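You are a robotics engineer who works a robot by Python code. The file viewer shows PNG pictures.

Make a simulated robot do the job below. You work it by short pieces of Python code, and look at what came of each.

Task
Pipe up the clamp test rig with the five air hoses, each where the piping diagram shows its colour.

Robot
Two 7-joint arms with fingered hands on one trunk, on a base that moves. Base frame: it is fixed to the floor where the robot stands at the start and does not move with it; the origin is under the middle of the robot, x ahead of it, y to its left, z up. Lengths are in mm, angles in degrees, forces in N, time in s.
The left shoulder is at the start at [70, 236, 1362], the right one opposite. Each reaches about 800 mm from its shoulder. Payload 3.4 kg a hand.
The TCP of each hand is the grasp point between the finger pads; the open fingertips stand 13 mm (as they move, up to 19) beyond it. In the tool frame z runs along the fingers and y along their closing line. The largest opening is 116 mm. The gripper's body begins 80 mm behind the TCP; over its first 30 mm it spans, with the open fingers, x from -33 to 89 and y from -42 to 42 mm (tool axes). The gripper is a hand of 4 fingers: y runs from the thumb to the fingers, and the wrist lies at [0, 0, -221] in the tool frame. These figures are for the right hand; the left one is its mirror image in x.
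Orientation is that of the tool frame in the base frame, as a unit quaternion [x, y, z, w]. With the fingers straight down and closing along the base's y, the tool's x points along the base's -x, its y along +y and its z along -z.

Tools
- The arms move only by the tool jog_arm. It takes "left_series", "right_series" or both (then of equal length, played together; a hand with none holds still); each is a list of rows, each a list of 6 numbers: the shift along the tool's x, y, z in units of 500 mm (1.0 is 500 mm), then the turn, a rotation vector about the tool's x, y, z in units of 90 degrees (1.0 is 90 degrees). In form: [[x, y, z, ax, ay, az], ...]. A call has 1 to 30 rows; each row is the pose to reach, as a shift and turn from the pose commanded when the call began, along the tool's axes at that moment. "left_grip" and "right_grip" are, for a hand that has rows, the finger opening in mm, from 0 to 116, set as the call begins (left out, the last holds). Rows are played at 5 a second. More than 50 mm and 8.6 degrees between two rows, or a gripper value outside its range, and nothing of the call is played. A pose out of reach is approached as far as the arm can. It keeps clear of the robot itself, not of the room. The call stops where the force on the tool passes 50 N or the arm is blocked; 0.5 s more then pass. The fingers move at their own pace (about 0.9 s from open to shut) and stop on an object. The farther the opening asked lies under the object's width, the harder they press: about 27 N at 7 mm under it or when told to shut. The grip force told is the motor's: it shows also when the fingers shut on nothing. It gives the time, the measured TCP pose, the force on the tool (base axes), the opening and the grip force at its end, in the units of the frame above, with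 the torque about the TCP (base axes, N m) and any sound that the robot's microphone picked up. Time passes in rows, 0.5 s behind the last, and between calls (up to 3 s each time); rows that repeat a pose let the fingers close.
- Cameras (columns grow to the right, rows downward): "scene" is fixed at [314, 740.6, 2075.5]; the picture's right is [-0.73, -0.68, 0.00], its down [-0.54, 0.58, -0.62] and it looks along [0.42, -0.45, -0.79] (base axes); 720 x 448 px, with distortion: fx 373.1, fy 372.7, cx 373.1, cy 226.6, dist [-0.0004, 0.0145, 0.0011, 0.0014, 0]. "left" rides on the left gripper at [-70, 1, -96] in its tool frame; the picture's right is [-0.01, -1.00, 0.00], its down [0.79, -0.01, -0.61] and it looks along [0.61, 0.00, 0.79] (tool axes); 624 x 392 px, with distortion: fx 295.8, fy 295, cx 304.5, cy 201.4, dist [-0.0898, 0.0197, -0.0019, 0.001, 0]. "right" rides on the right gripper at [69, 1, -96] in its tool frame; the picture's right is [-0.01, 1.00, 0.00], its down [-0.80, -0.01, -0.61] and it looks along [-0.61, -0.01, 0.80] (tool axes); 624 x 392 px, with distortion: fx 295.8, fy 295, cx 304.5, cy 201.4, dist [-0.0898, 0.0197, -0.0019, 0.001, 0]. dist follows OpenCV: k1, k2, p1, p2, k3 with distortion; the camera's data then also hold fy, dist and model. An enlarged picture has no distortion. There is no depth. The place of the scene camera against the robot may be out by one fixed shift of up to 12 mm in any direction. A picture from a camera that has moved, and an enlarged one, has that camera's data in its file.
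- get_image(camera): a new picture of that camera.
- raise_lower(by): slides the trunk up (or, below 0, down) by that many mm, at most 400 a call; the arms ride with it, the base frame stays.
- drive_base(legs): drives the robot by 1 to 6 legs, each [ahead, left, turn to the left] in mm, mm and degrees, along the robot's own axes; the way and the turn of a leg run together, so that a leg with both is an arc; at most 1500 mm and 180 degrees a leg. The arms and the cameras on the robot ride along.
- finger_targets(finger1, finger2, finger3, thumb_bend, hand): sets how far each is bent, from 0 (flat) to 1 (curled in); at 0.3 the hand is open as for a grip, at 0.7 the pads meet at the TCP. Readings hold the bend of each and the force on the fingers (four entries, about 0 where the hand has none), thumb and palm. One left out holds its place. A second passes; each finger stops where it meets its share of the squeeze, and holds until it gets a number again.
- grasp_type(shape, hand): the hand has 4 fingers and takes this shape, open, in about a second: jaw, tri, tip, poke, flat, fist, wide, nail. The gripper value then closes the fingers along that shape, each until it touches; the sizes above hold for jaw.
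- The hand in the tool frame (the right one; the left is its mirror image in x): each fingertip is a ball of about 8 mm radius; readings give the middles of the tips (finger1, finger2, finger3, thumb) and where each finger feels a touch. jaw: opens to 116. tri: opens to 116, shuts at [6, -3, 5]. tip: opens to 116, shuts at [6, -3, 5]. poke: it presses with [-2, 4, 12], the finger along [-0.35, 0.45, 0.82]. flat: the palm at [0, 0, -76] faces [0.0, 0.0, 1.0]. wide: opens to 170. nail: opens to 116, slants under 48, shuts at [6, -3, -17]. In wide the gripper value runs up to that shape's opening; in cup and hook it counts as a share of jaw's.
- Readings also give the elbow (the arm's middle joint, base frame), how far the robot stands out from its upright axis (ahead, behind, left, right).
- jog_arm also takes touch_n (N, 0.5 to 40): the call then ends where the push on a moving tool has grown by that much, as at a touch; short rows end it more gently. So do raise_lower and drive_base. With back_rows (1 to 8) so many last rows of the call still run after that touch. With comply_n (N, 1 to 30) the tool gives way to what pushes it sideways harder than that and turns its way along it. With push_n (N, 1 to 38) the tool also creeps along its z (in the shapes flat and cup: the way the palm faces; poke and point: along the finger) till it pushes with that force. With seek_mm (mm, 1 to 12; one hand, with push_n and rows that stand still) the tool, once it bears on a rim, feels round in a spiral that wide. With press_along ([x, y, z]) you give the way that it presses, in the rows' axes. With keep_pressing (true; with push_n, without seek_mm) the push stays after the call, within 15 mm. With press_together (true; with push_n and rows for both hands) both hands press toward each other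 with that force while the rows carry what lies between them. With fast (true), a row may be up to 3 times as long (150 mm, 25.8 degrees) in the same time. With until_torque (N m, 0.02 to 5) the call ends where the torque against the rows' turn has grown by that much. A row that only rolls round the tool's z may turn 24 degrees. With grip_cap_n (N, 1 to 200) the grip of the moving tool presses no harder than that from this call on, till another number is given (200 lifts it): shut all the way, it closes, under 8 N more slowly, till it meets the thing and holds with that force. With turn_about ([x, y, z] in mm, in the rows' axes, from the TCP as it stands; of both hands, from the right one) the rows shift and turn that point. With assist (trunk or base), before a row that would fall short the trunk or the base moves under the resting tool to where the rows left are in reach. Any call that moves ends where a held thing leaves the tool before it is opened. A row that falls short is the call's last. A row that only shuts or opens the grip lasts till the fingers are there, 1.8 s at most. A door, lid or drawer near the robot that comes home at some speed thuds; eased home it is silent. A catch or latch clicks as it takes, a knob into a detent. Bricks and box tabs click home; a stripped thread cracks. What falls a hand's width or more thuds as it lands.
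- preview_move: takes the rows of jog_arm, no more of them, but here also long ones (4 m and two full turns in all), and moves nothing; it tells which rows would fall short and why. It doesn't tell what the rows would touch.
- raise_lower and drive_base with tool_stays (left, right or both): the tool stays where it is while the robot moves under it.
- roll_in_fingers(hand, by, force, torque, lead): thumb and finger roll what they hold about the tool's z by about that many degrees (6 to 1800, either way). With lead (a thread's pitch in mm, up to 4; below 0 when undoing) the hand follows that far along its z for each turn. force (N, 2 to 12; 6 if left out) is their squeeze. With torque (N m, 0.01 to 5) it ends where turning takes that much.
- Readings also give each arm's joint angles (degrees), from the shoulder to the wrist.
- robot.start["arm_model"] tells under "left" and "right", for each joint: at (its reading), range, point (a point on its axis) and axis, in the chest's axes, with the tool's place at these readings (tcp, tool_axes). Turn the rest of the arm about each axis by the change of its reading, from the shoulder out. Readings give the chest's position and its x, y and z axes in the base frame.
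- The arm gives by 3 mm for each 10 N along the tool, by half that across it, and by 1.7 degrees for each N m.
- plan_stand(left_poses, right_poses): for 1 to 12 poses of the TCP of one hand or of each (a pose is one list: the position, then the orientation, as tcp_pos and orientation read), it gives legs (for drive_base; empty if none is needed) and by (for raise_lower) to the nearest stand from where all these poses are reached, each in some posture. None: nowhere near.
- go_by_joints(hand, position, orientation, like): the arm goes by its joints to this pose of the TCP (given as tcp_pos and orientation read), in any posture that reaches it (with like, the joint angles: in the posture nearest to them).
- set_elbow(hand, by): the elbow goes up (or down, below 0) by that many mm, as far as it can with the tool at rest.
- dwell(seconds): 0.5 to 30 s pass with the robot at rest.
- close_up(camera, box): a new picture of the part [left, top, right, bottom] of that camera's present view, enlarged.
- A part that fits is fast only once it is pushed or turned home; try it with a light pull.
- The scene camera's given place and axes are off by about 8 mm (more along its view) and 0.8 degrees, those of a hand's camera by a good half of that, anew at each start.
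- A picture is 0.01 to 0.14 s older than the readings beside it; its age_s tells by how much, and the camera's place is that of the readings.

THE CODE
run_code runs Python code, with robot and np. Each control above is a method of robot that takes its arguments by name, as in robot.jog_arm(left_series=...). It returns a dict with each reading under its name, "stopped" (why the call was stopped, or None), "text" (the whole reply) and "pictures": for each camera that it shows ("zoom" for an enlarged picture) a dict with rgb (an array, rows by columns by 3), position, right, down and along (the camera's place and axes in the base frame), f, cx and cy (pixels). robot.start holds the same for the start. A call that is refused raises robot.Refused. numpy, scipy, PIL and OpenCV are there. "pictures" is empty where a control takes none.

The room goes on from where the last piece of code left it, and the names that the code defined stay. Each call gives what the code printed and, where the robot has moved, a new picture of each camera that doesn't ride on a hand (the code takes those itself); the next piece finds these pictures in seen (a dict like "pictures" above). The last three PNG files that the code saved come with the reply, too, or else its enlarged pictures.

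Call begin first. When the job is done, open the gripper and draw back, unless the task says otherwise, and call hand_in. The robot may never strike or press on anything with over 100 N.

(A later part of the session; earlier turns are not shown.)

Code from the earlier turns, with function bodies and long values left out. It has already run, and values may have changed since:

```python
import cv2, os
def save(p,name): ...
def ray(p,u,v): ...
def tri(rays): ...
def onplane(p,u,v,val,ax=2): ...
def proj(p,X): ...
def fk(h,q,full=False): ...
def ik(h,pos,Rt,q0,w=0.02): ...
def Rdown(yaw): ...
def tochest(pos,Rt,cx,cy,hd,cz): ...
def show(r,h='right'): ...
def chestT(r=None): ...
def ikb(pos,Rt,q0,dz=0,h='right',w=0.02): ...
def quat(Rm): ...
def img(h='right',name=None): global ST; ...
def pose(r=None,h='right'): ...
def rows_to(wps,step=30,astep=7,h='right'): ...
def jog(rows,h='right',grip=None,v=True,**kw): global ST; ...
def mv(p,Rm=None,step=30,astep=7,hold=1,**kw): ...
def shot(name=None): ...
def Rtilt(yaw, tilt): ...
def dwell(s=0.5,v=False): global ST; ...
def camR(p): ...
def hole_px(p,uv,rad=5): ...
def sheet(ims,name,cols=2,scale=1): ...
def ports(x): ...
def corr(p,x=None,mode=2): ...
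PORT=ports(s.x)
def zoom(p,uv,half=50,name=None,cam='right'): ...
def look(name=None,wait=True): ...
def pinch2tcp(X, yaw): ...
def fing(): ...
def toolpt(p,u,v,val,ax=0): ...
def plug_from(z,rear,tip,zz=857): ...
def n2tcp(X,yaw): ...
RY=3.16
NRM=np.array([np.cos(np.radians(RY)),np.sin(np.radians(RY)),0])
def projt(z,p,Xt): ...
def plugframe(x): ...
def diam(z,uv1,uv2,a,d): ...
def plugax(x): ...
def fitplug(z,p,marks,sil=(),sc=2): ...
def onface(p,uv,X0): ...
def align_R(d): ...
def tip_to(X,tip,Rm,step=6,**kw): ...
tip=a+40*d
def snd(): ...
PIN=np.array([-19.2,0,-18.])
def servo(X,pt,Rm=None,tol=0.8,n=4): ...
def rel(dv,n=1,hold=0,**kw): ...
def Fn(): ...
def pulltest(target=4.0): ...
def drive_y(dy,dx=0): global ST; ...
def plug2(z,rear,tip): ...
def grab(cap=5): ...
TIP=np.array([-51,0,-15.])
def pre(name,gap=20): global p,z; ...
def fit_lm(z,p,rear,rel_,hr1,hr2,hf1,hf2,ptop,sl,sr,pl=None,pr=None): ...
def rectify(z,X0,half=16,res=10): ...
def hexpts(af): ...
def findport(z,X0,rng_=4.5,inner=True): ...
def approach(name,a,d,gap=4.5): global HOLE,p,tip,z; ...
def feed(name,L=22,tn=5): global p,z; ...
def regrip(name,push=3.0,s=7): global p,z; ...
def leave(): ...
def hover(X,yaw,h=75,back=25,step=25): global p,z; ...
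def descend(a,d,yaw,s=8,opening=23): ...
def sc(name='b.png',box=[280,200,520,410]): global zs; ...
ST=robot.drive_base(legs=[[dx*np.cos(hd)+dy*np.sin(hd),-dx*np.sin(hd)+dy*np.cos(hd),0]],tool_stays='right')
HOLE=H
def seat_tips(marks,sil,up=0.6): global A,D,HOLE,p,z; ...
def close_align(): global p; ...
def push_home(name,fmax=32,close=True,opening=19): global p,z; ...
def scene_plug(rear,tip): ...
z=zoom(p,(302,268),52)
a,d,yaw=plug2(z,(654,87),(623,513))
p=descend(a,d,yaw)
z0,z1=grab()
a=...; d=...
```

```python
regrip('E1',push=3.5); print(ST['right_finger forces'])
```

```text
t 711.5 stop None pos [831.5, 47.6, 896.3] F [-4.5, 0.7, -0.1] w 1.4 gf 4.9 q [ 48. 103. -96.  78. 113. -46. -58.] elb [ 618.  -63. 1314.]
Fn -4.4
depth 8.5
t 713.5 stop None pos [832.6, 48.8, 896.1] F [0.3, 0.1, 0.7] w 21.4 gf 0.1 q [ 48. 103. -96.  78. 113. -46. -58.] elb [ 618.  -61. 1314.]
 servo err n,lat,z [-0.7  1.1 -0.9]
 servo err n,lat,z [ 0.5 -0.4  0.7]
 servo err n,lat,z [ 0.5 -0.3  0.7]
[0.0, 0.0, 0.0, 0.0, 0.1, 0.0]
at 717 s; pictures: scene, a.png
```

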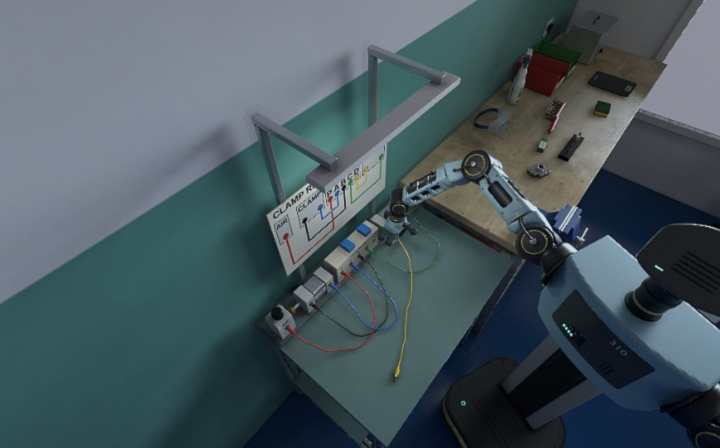

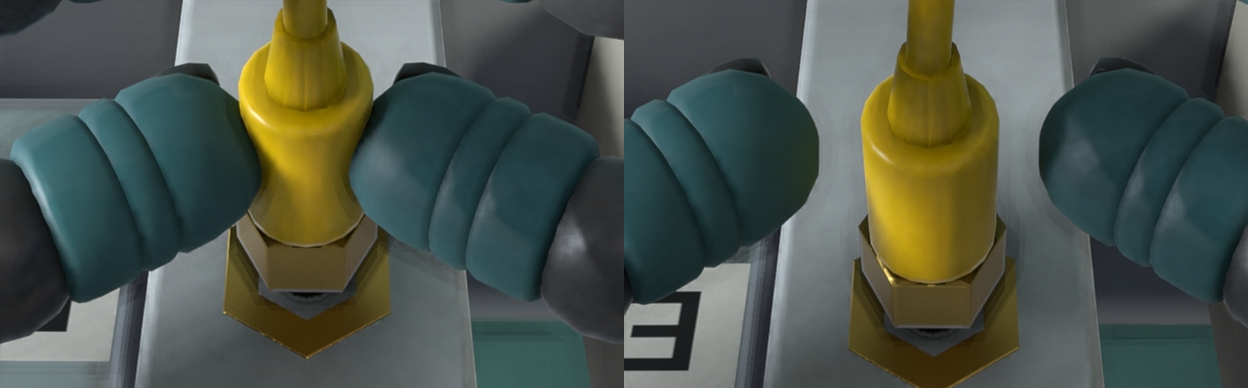

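```python
if push_home('E1',opening=21):
    leave(); sc()
```

```text
t 719.5 stop None pos [830.4, 47.9, 891.2] F [-0.1, 0.5, -0.4] w 0.6 gf 26.6 q [ 47. 104. -97.  79. 112. -44. -56.] elb [ 618.  -61. 1317.]
tips [[18.8, 5.9, -18.5], [-19.5, 12.2, -17.1], [-18.5, -10.0, -18.5], [18.6, -5.4, -18.0]] ff [0.0, 23.2, 23.1, 0.1, 0.0, 0.0] bend [0.77, 0.73, 0.74, 0.55]
0 [830.7, 47.7, 891.9] [-3.83, -0.2, 0.12] [23.5, 23.2]  
1 [831.9, 48.7, 892.7] [-6.89, -0.06, -0.23] [24.0, 23.1]  
2 [832.2, 48.4, 892.7] [-9.56, -0.08, 0.16] [23.9, 23.1]  
3 [834.7, 48.1, 893.7] [-12.73, -0.01, 0.03] [24.0, 23.2]  
4 [834.6, 47.0, 892.5] [-15.46, -0.41, -0.21] [23.9, 23.4]  
5 [839.2, 48.7, 891.7] [-13.62, 0.25, -0.2] [23.8, 23.3] snap 
6 [839.3, 48.8, 891.8] [-15.63, -1.65, -0.2] [23.4, 23.7]  
7 [839.6, 48.8, 891.9] [-19.77, -1.58, -0.08] [23.6, 23.8]  
pull 5.7 at [837.6  48.6 891.2]
t 731.6 stop None pos [836.4, 47.6, 893.1] F [0.4, 0.7, 0.3] w 21.3 gf 0.0 q [ 47. 103. -96.  77. 113. -44. -58.] elb [ 618.  -62. 1315.]
[0.1, 0.0, 0.0, 0.0, 0.0, 0.0]
t 734.0 stop None pos [806.6, 46.5, 974.1] F [-0.8, -0.1, -0.7] w 21.3 gf 0.2 q [ 47. 118. -87.  95. 107. -52. -51.] elb [ 588.  -99. 1364.]
at 734 s; pictures: scene, a.png, b.png
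```

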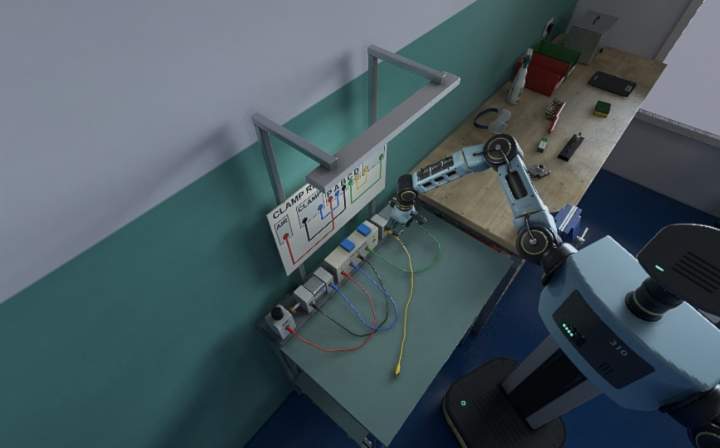

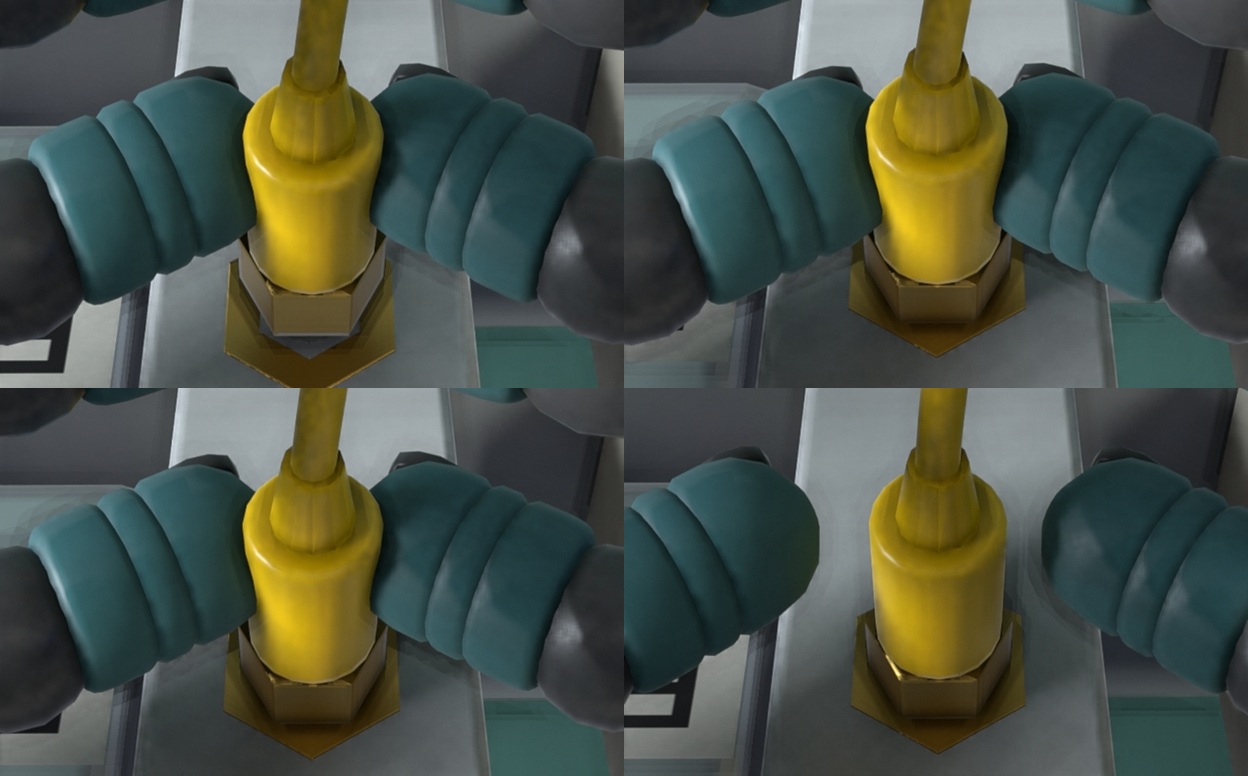

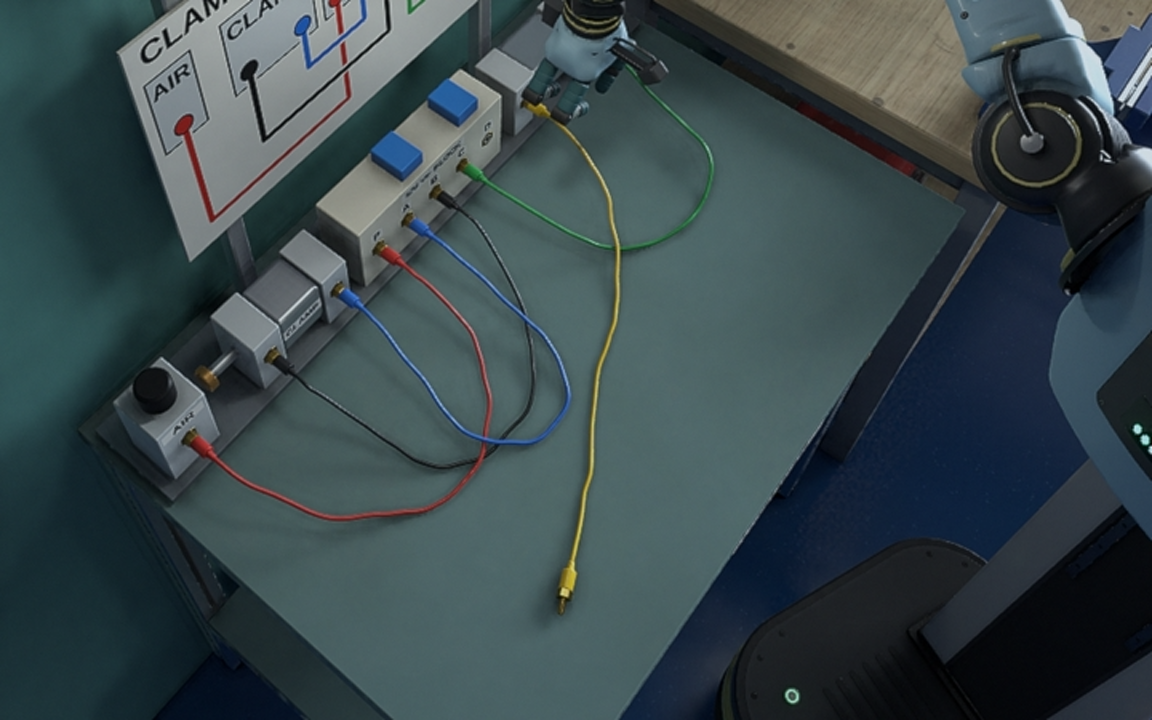

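```python
a,d,yaw=scene_plug((570,571),(561,613))
mv([690,220,1000],Rdown(60),step=30)
mv([570,330,975],Rdown(110),step=30)
hover(a+8*d,yaw,h=75,back=15)
```

```text
rear [515.41 404.6  857.  ] tip [496.95 439.   857.  ] yaw 118.2 len 39.0
t 736.5 stop None pos [690.8, 221.9, 1001.6] F [-0.3, -0.1, -0.2] w 21.3 gf 0.1 q [ 46. 104. -65. 114.  92. -69. -68.] elb [ 618.  -56. 1332.]
t 739.6 stop None pos [571.1, 328.7, 974.6] F [0.5, -0.3, -0.1] w 21.3 gf 0.1 q [ 46.  78. -61. 118.  76. -82. -91.] elb [ 638.   33. 1243.]
t 741.1 stop None pos [515.5, 371.2, 924.2] F [-0.4, 0.4, 1.0] w 21.3 gf 0.1 q [ 47.  62. -67. 111.  66. -82. -91.] elb [ 626.   92. 1199.]
at 742 s; pictures: scene, a.png, b.png
```

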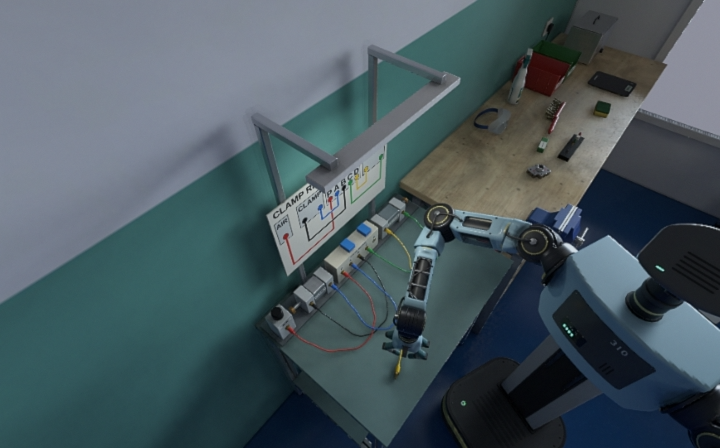

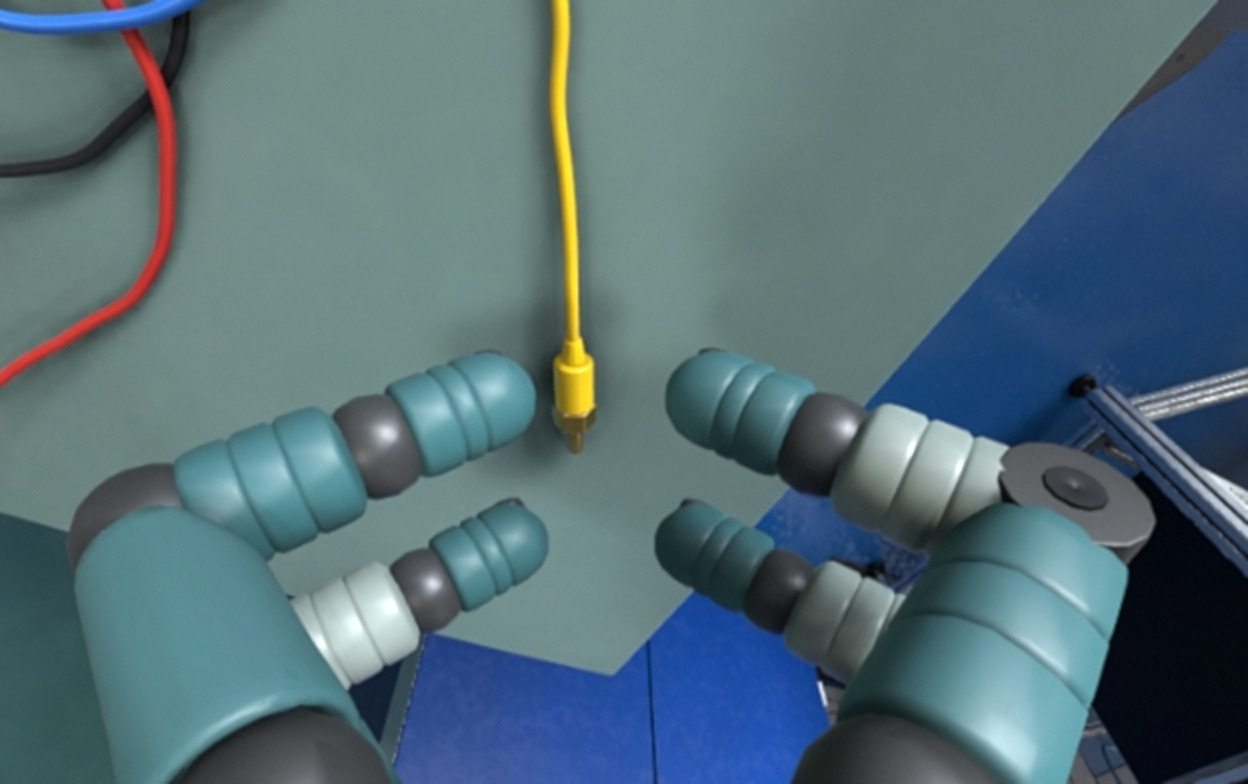

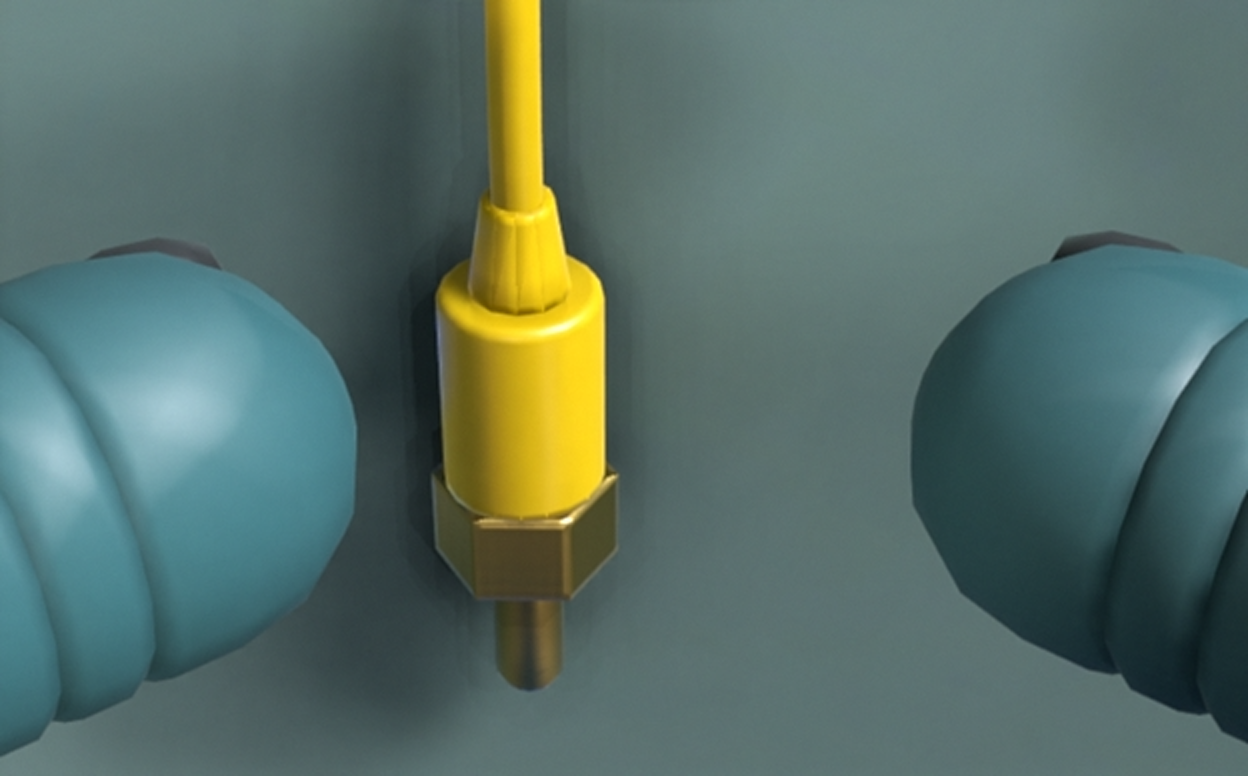

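```python
a,d,yaw=plug2(z,(520,287),(530,668))
p=descend(a,d,yaw)
z0,z1=grab(); sheet([z0,z1],'c.png')
assert min(ST['right_finger forces'][1:3])>3
mv([535,355,885],Rdown(80),step=18,astep=7)
mv([590,270,910],Rdown(48),step=18,astep=7); fing(); sc(); p=look('a.png',wait=False)
```

```text
rear [510.78 402.69 857.  ] tip [492.88 437.56 857.  ] yaw 117.2 len 39.2
t 745.8 stop None pos [515.1, 393.4, 850.7] F [0.7, -0.2, 0.4] w 23.2 gf 0.0 q [ 45.  53. -73.  97.  62. -74. -94.] elb [ 607.  118. 1170.]
 servo err n,lat,z [ 1.4  0.1 -0.9]
 servo err n,lat,z [-0.6 -0.9 -1.1]
 servo err n,lat,z [-0.1 -0.4 -0.3]
t 750.3 stop stopped in row 8 (right hand): the force on the tool changed by as much as was asked; the commanded pose now lies on the row's line, as far along as the tool got pos [516.7, 393.4, 840.8] F [-0.4, 0.7, 0.2] w 23.3 gf 0.0 q [ 44.  53. -73.  96.  61. -73. -94.] elb [ 606.  120. 1165.]
t 753.0 stop None pos [516.3, 393.1, 841.1] F [0.3, -0.4, 1.7] w 1.0 gf 5.0 q [ 45.  52. -73.  95.  61. -73. -94.] elb [ 607.  119. 1166.]
tips [[18.6, 8.2, -16.4], [-18.9, 12.4, -17.9], [-18.8, -13.0, -18.0], [19.7, -6.0, -17.5]] ff [0.0, 4.5, 4.5, 0.0, 0.0, 0.0] bend [0.75, 0.73, 0.73, 0.55]
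t 754.3 stop None pos [517.2, 391.9, 864.8] F [1.1, -0.9, 0.5] w 0.7 gf 5.0 q [ 46.  54. -72.  99.  62. -76. -93.] elb [ 611.  118. 1171.]
tips [[18.6, 8.2, -16.4], [-18.9, 12.4, -17.9], [-18.8, -13.0, -18.0], [19.7, -6.0, -17.5]] ff [0.1, 4.0, 3.9, 0.0, 0.0, 0.1] bend [0.75, 0.73, 0.73, 0.55]
t 756.4 stop None pos [534.4, 355.2, 885.7] F [-0.1, 0.0, 0.6] w 0.7 gf 5.4 q [ 41.  64. -66. 108.  64. -76. -57.] elb [ 626.   77. 1190.]
t 758.2 stop None pos [588.9, 269.4, 907.6] F [-0.8, 0.8, 0.1] w 0.7 gf 4.8 q [ 33.  86. -63. 119.  71. -66. -32.] elb [ 639.   -2. 1264.]
tips [[18.6, 8.2, -16.4], [-18.9, 12.4, -17.9], [-18.8, -13.0, -18.0], [19.7, -6.0, -17.5]] ff [0.1, 3.9, 4.0, 0.1, 0.0, 0.0] bend [0.75, 0.73, 0.73, 0.55]
at 758 s; pictures: scene, c.png, b.png, a.png
```

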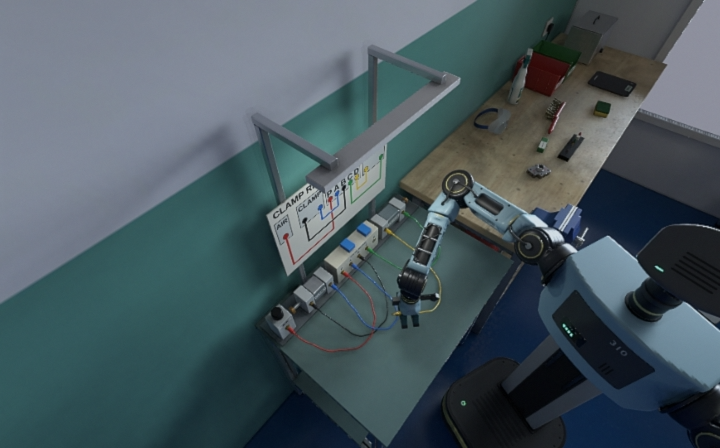

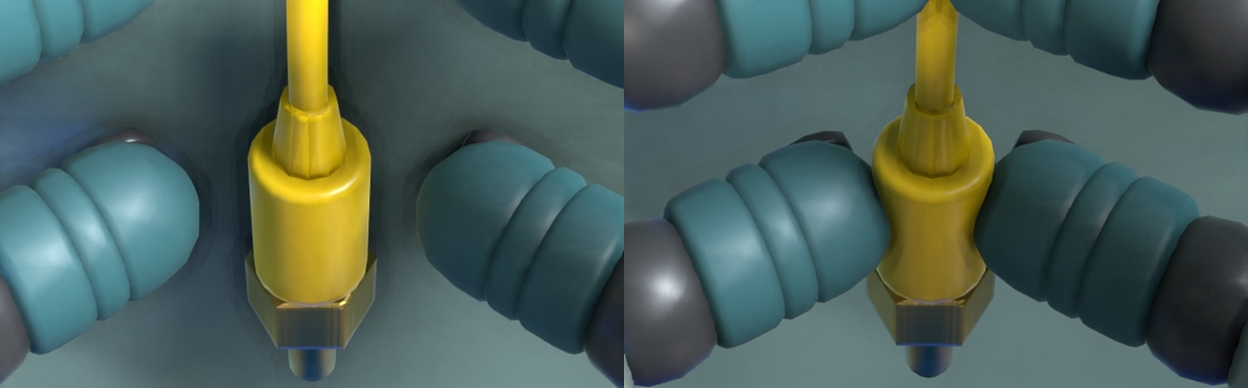

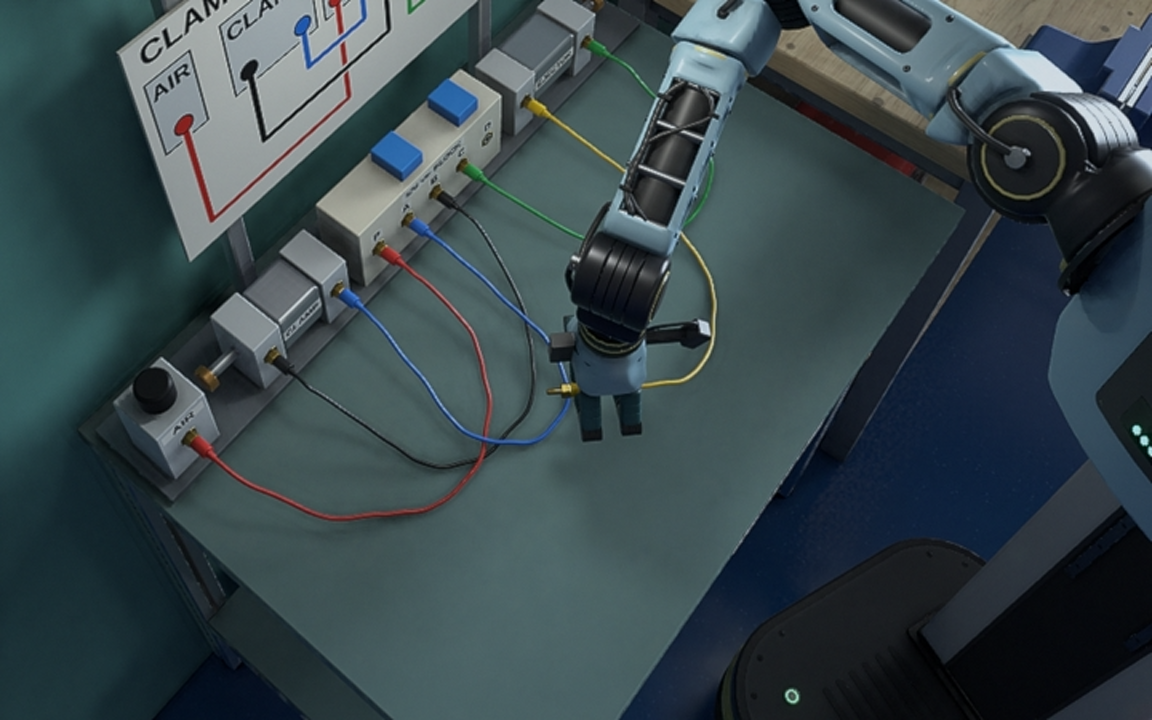

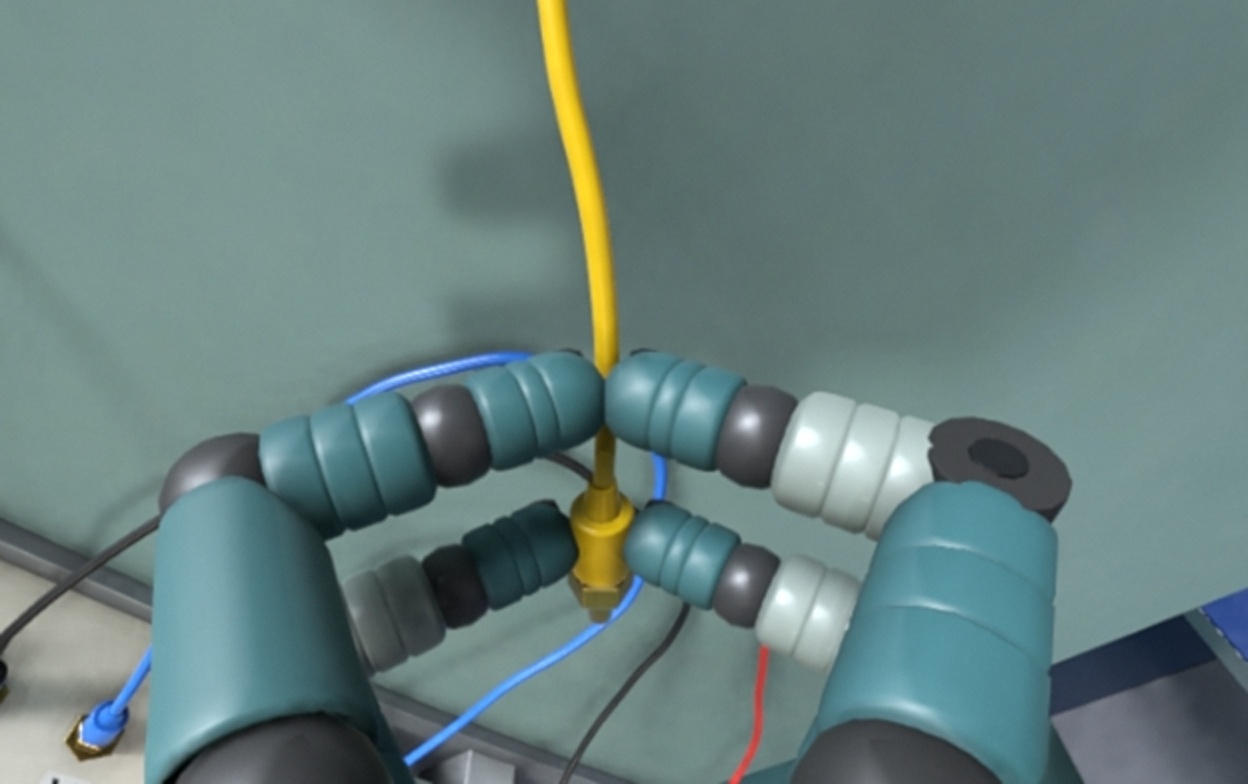

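```python
mv([670,175,922],Rdown(20),step=18,astep=7)
mv([740,112,912],Rdown(RY),step=18,astep=7)
mv(PORT['D']-NRM*42-Rdown(RY)@TIP+[0,0,2],Rdown(RY),step=16)
pre('D')
```

```text
t 760.0 stop None pos [670.5, 174.7, 922.6] F [0.0, 0.1, 0.0] w 0.7 gf 5.4 q [ 29. 107. -69. 116.  88. -49. -27.] elb [ 617.  -49. 1347.]
t 761.9 stop None pos [739.5, 112.1, 912.6] F [0.6, -0.4, -1.0] w 0.5 gf 4.5 q [ 31. 110. -78. 104. 100. -42. -31.] elb [ 613.  -62. 1352.]
t 763.1 stop None pos [778.8, 110.5, 899.4] F [0.3, -0.4, -0.6] w 0.5 gf 5.0 q [ 32. 104. -78.  91. 105. -46. -40.] elb [ 619.  -48. 1329.]
t 764.2 stop None pos [799.4, 113.7, 894.5] F [-0.7, -0.3, 0.9] w 0.5 gf 5.9 q [ 33. 101. -78.  85. 107. -47. -44.] elb [ 626.  -43. 1317.]
tips [[18.6, 8.2, -16.4], [-18.9, 12.4, -17.9], [-18.8, -13.0, -18.0], [19.7, -6.0, -17.5]] ff [0.0, 3.7, 3.5, 0.0, 0.0, 0.1] bend [0.75, 0.73, 0.73, 0.55]
port px [[604.4  669.83]] [[629.39 731.95]]
at 765 s; pictures: scene, a.png, b.png
```

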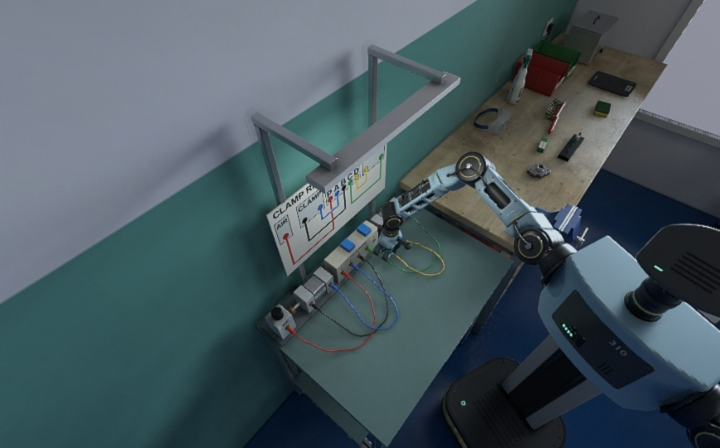

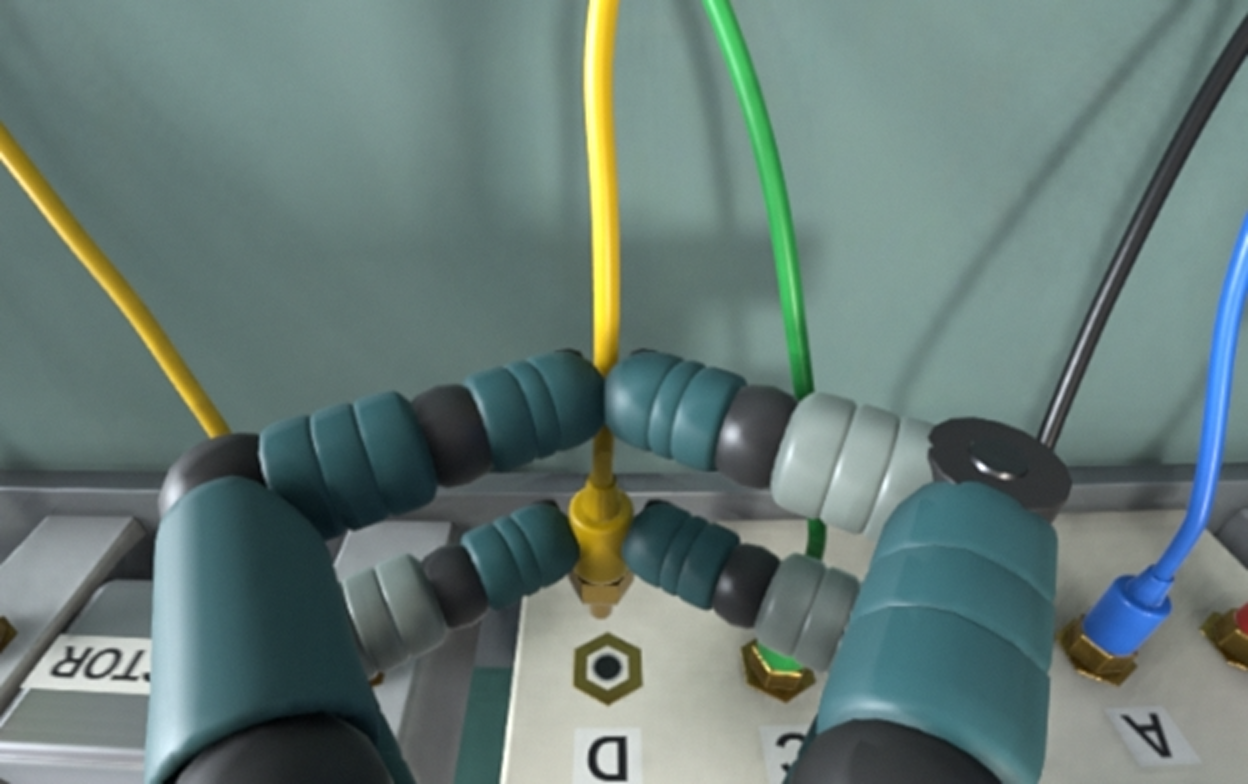

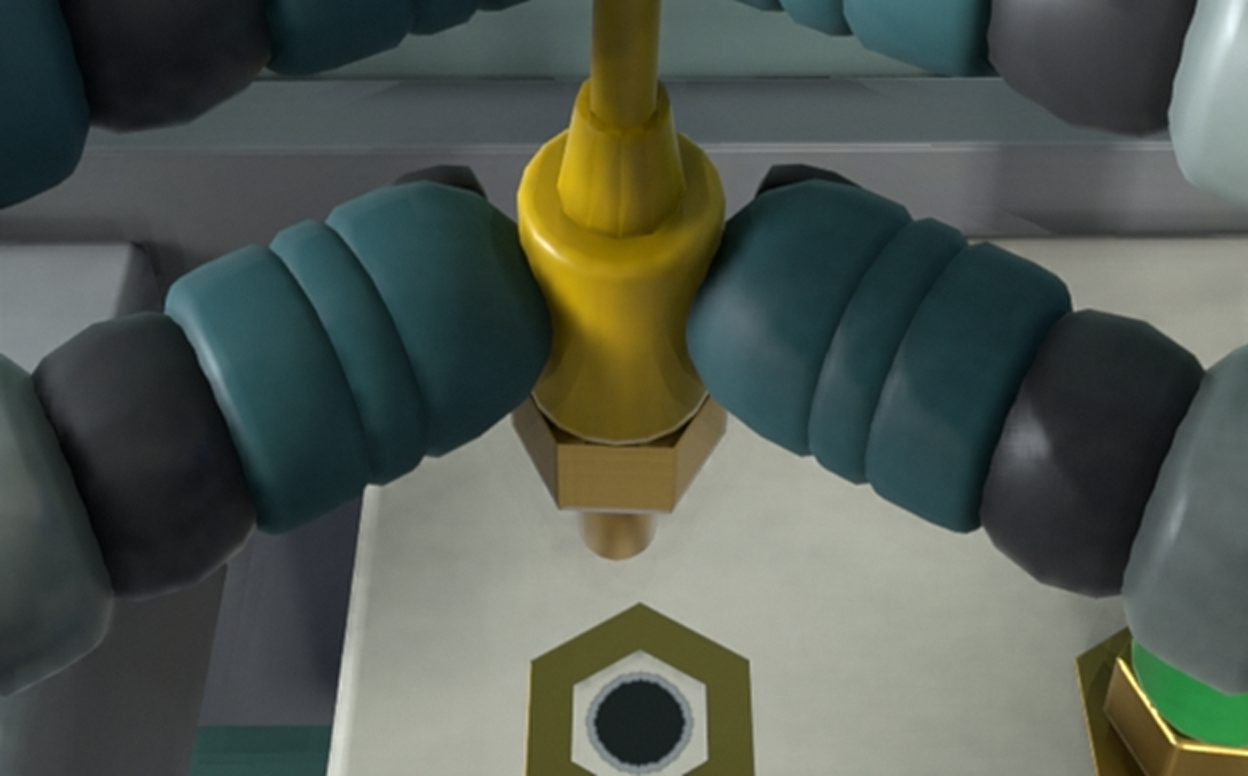

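```python
a,d=fit_lm(z,p,(621,189),(624,101),(558,444),(677,446),(560,509),(673,511),(617,559),(517,212),(725,212),(579,515),(655,515))
approach('D',a,d); os.replace('a.png','b.png'); dep=feed('D')
```

```text
rear [-11.32  -0.71 -14.29] dir [-1.   -0.02  0.06] yaw 1.2 pitch up -3.2 roll 0 tip [-51.25  -1.54 -12.09] res [ 0.1  0.1 -0.5  0.4  1.  -0.2 -1.  -0.4  0.8 -0.1 -0.7 -0.3 -0.3  0.2  0.  -0.2 -1.9 -2.  -0.   0.6]
port off (np.float64(1.1), np.float64(-0.2)) err n,lat,z [ 7.5  0.5 -1.1]
port off (np.float64(0.2), np.float64(0.0)) err n,lat,z [6.4 0.6 0.4]
port off (np.float64(0.5), np.float64(0.1)) err n,lat,z [ 5.1 -0.3 -0.1]
t 772.3 stop stopped in row 16 (right hand): the force on the tool changed by as much as was asked; the commanded pose now lies on the row's line, as far along as the tool got pos [826.6, 116.3, 896.5] F [1.0, -0.2, -0.2] w 0.4 gf 4.6 q [ 33.  99. -76.  80. 105. -47. -46.] elb [ 629.  -37. 1307.]
tips [[18.6, 8.2, -16.4], [-18.9, 12.4, -17.9], [-18.8, -13.0, -18.0], [19.7, -6.0, -17.5]] ff [0.0, 3.4, 3.5, 0.0, 0.1, 0.0] bend [0.75, 0.73, 0.73, 0.55]
depth 7.5 err lat,z [-0.9  0.9] F [0.85, -0.3, -0.52]
at 773 s; pictures: scene, b.png, a.png
```

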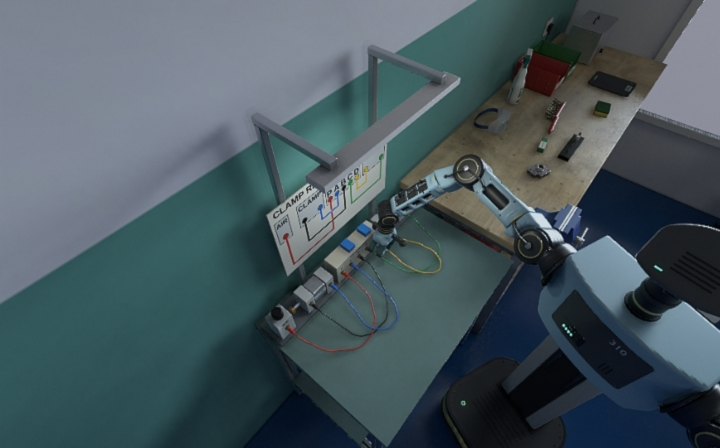

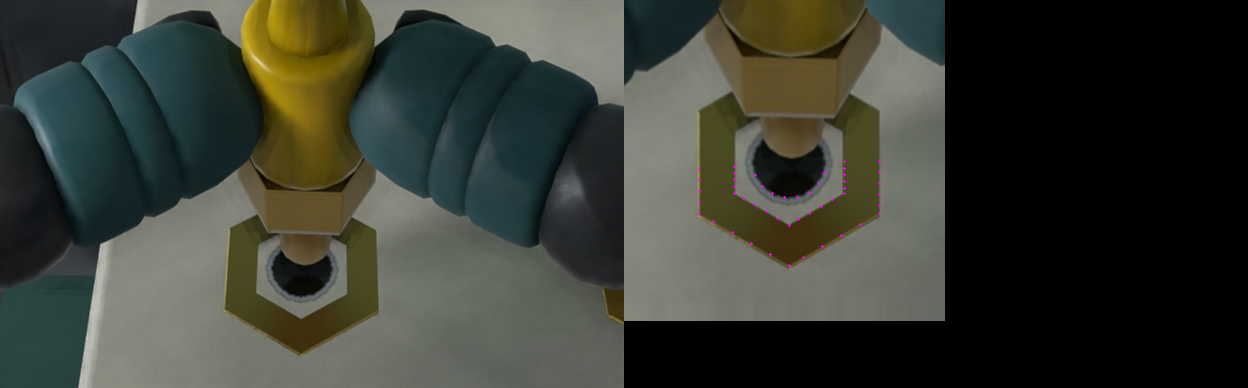

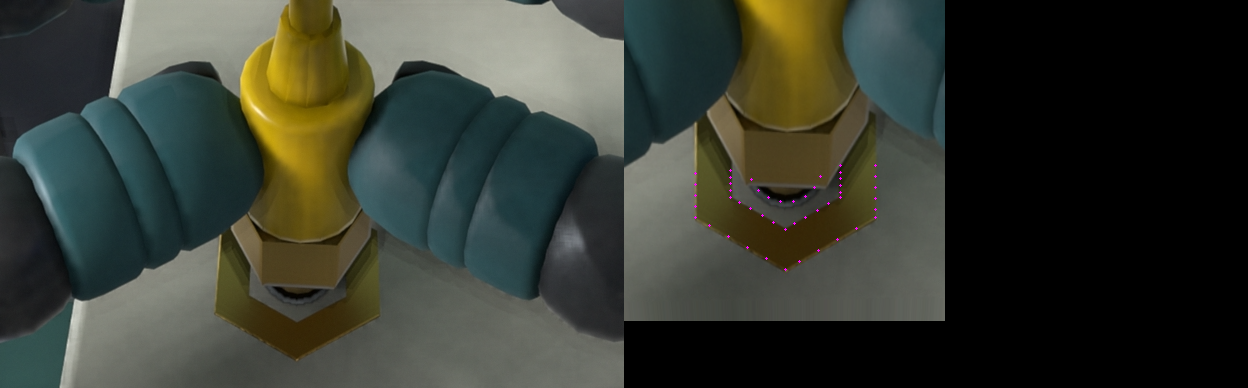

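```python
def regrip2(name,push=3.0,s=7,opening=19):
    global p,z
    rel(NRM*push,3,hold=2); print('Fn',round(Fn(),1))
    p=look(wait=False); P,Rm=p['T']; dep=(P+Rm@tip-PORT[name])@NRM; print('depth',round(dep,1)); ims=[zoom(p,(302,280),45)]
    jog([[0]*6]*4,grip=opening); fing()
    dep=min(dep,10)
    X=HOLE+NRM*(dep-40+s)+[0,0,-0.4]
    tip_to(X,PIN,Rtilt(RY,3),step=3,v=False)
    p=servo(X,PIN,tol=0.9); z=zoom(p,(302,280),45); ims.append(z); sheet(ims,'a.png'); fing()
regrip2('D',push=3.5)
```

```text
t 773.9 stop None pos [827.3, 115.9, 896.5] F [-4.4, -1.4, -0.1] w 0.4 gf 5.3 q [ 33.  98. -76.  79. 105. -48. -46.] elb [ 629.  -36. 1306.]
Fn -4.5
depth 8.1
t 776.6 stop None pos [829.0, 114.9, 896.0] F [0.8, -0.3, 0.1] w 20.0 gf 0.0 q [ 33.  98. -76.  79. 105. -48. -46.] elb [ 629.  -36. 1306.]
tips [[19.0, 17.8, -17.0], [-19.1, 17.4, -18.1], [-17.9, -17.9, -17.5], [18.7, -18.1, -17.8]] ff [0.0, 0.1, 0.1, 0.0, 0.1, 0.0] bend [0.68, 0.69, 0.68, 0.48]
 servo err n,lat,z [-1.1 -0.9 -1.1]
 servo err n,lat,z [ 0.2 -0.2 -0.6]
tips [[19.0, 17.8, -17.0], [-19.1, 17.4, -18.1], [-17.9, -17.9, -17.5], [18.7, -18.1, -17.8]] ff [0.0, 0.0, 0.0, 0.0, 0.0, 0.0] bend [0.68, 0.69, 0.68, 0.48]
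at 779 s; pictures: scene, a.png
```

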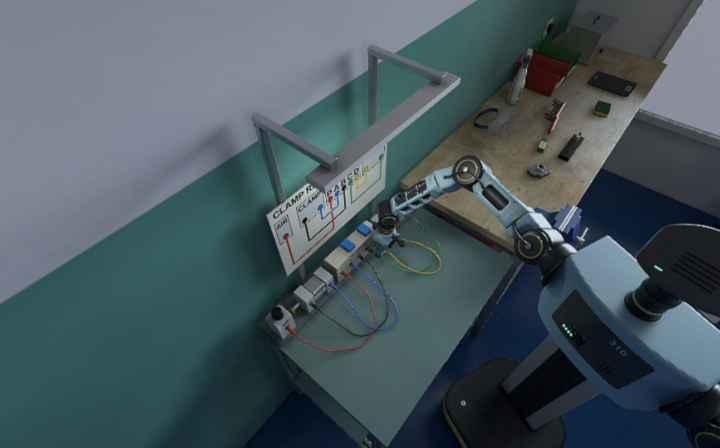

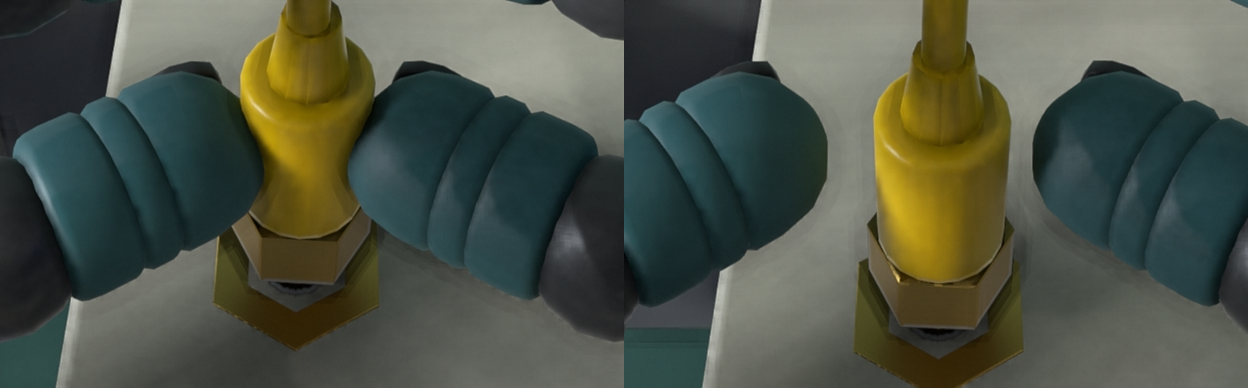

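```python
ok=push_home('D',opening=17); print(ok)
```

```text
t 781.6 stop None pos [827.0, 114.4, 892.1] F [1.3, 0.6, -0.2] w 0.1 gf 26.5 q [ 33.  98. -77.  79. 106. -47. -46.] elb [ 629.  -34. 1308.]
tips [[18.7, 5.7, -17.7], [-18.6, 12.8, -17.6], [-18.7, -9.8, -18.2], [18.7, -3.5, -19.3]] ff [0.0, 23.1, 23.4, 0.0, 0.0, 0.1] bend [0.76, 0.73, 0.74, 0.56]
0 [827.5, 113.7, 892.8] [-1.95, -0.86, -0.09] [23.2, 24.0]  
1 [828.0, 113.9, 892.8] [-5.23, -1.34, 0.04] [23.1, 24.1]  
2 [829.0, 115.2, 892.6] [-8.6, -1.14, -0.19] [23.4, 23.8]  
3 [830.1, 115.3, 892.1] [-10.09, -0.46, -0.3] [23.5, 23.5]  
4 [829.5, 115.4, 893.6] [-13.28, -1.69, -0.04] [23.1, 24.4]  
5 [834.2, 114.9, 892.7] [-9.58, -0.46, -0.06] [23.7, 24.0] snap 
6 [834.5, 114.9, 892.8] [-13.65, -0.67, 0.12] [23.5, 23.8]  
7 [834.7, 114.9, 892.9] [-16.67, -1.04, -0.55] [23.5, 23.8]  
8 [835.3, 114.5, 892.1] [-21.19, -1.57, 0.45] [23.0, 23.9]  
pull 4.3 at [833.5 115.2 892.3]
t 795.2 stop None pos [833.7, 115.1, 892.2] F [0.3, 0.2, 0.5] w 17.4 gf 0.0 q [ 33.  97. -76.  77. 107. -48. -48.] elb [ 629.  -38. 1304.]
[0.0, 0.0, 0.1, 0.0, 0.1, 0.0]
True
at 795 s; pictures: scene, a.png
```

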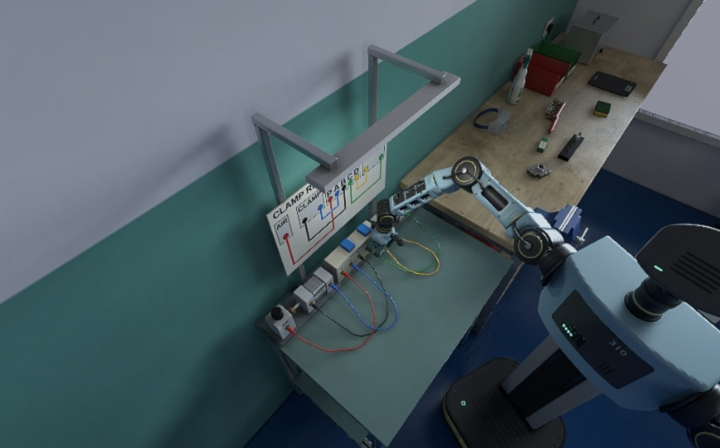

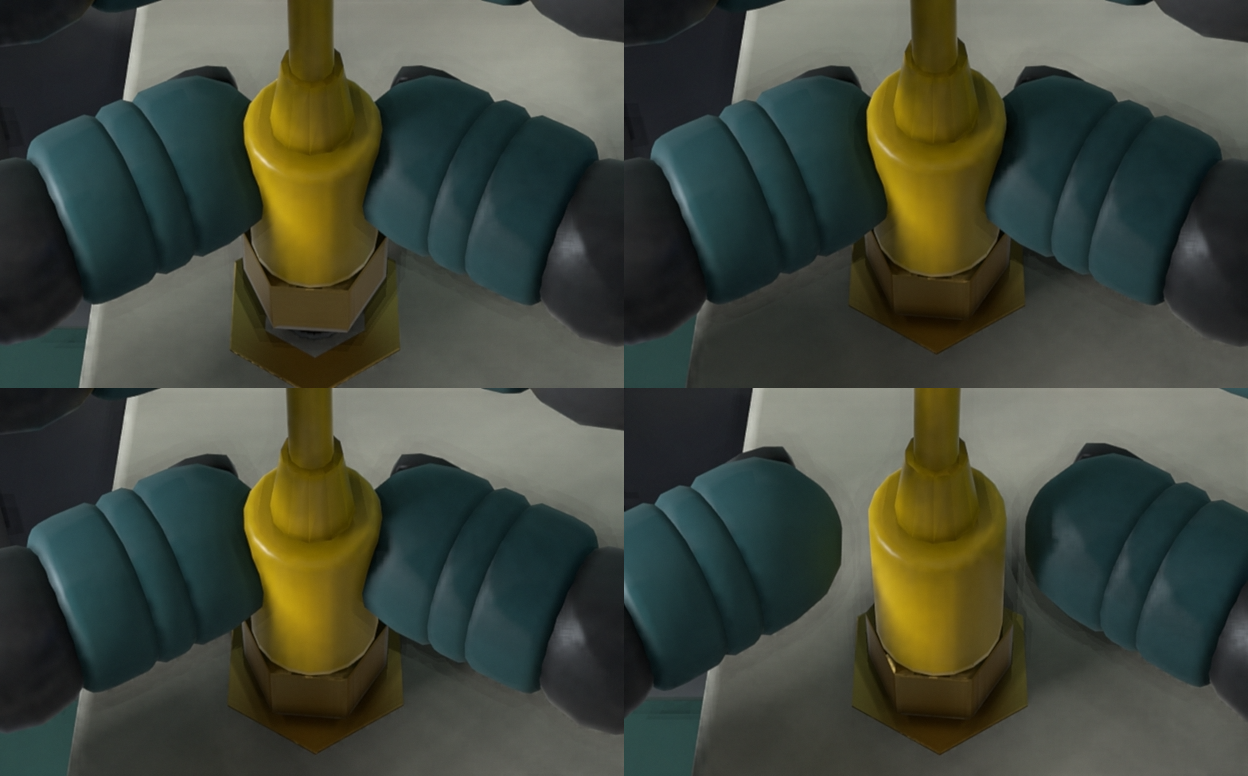

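```python
leave(); fing(); sc()
p=look('a.png')
```

```text
t 797.6 stop None pos [803.2, 112.7, 976.1] F [0.2, -0.7, 0.4] w 17.2 gf 0.1 q [ 35. 112. -72.  95. 106. -53. -42.] elb [ 605.  -68. 1362.]
tips [[19.4, 16.9, -17.6], [-19.1, 16.5, -16.7], [-18.7, -17.0, -16.7], [18.9, -16.5, -16.8]] ff [0.1, 0.1, 0.1, 0.0, 0.1, 0.0] bend [0.69, 0.69, 0.7, 0.48]
at 798 s; pictures: scene, b.png, a.png
```

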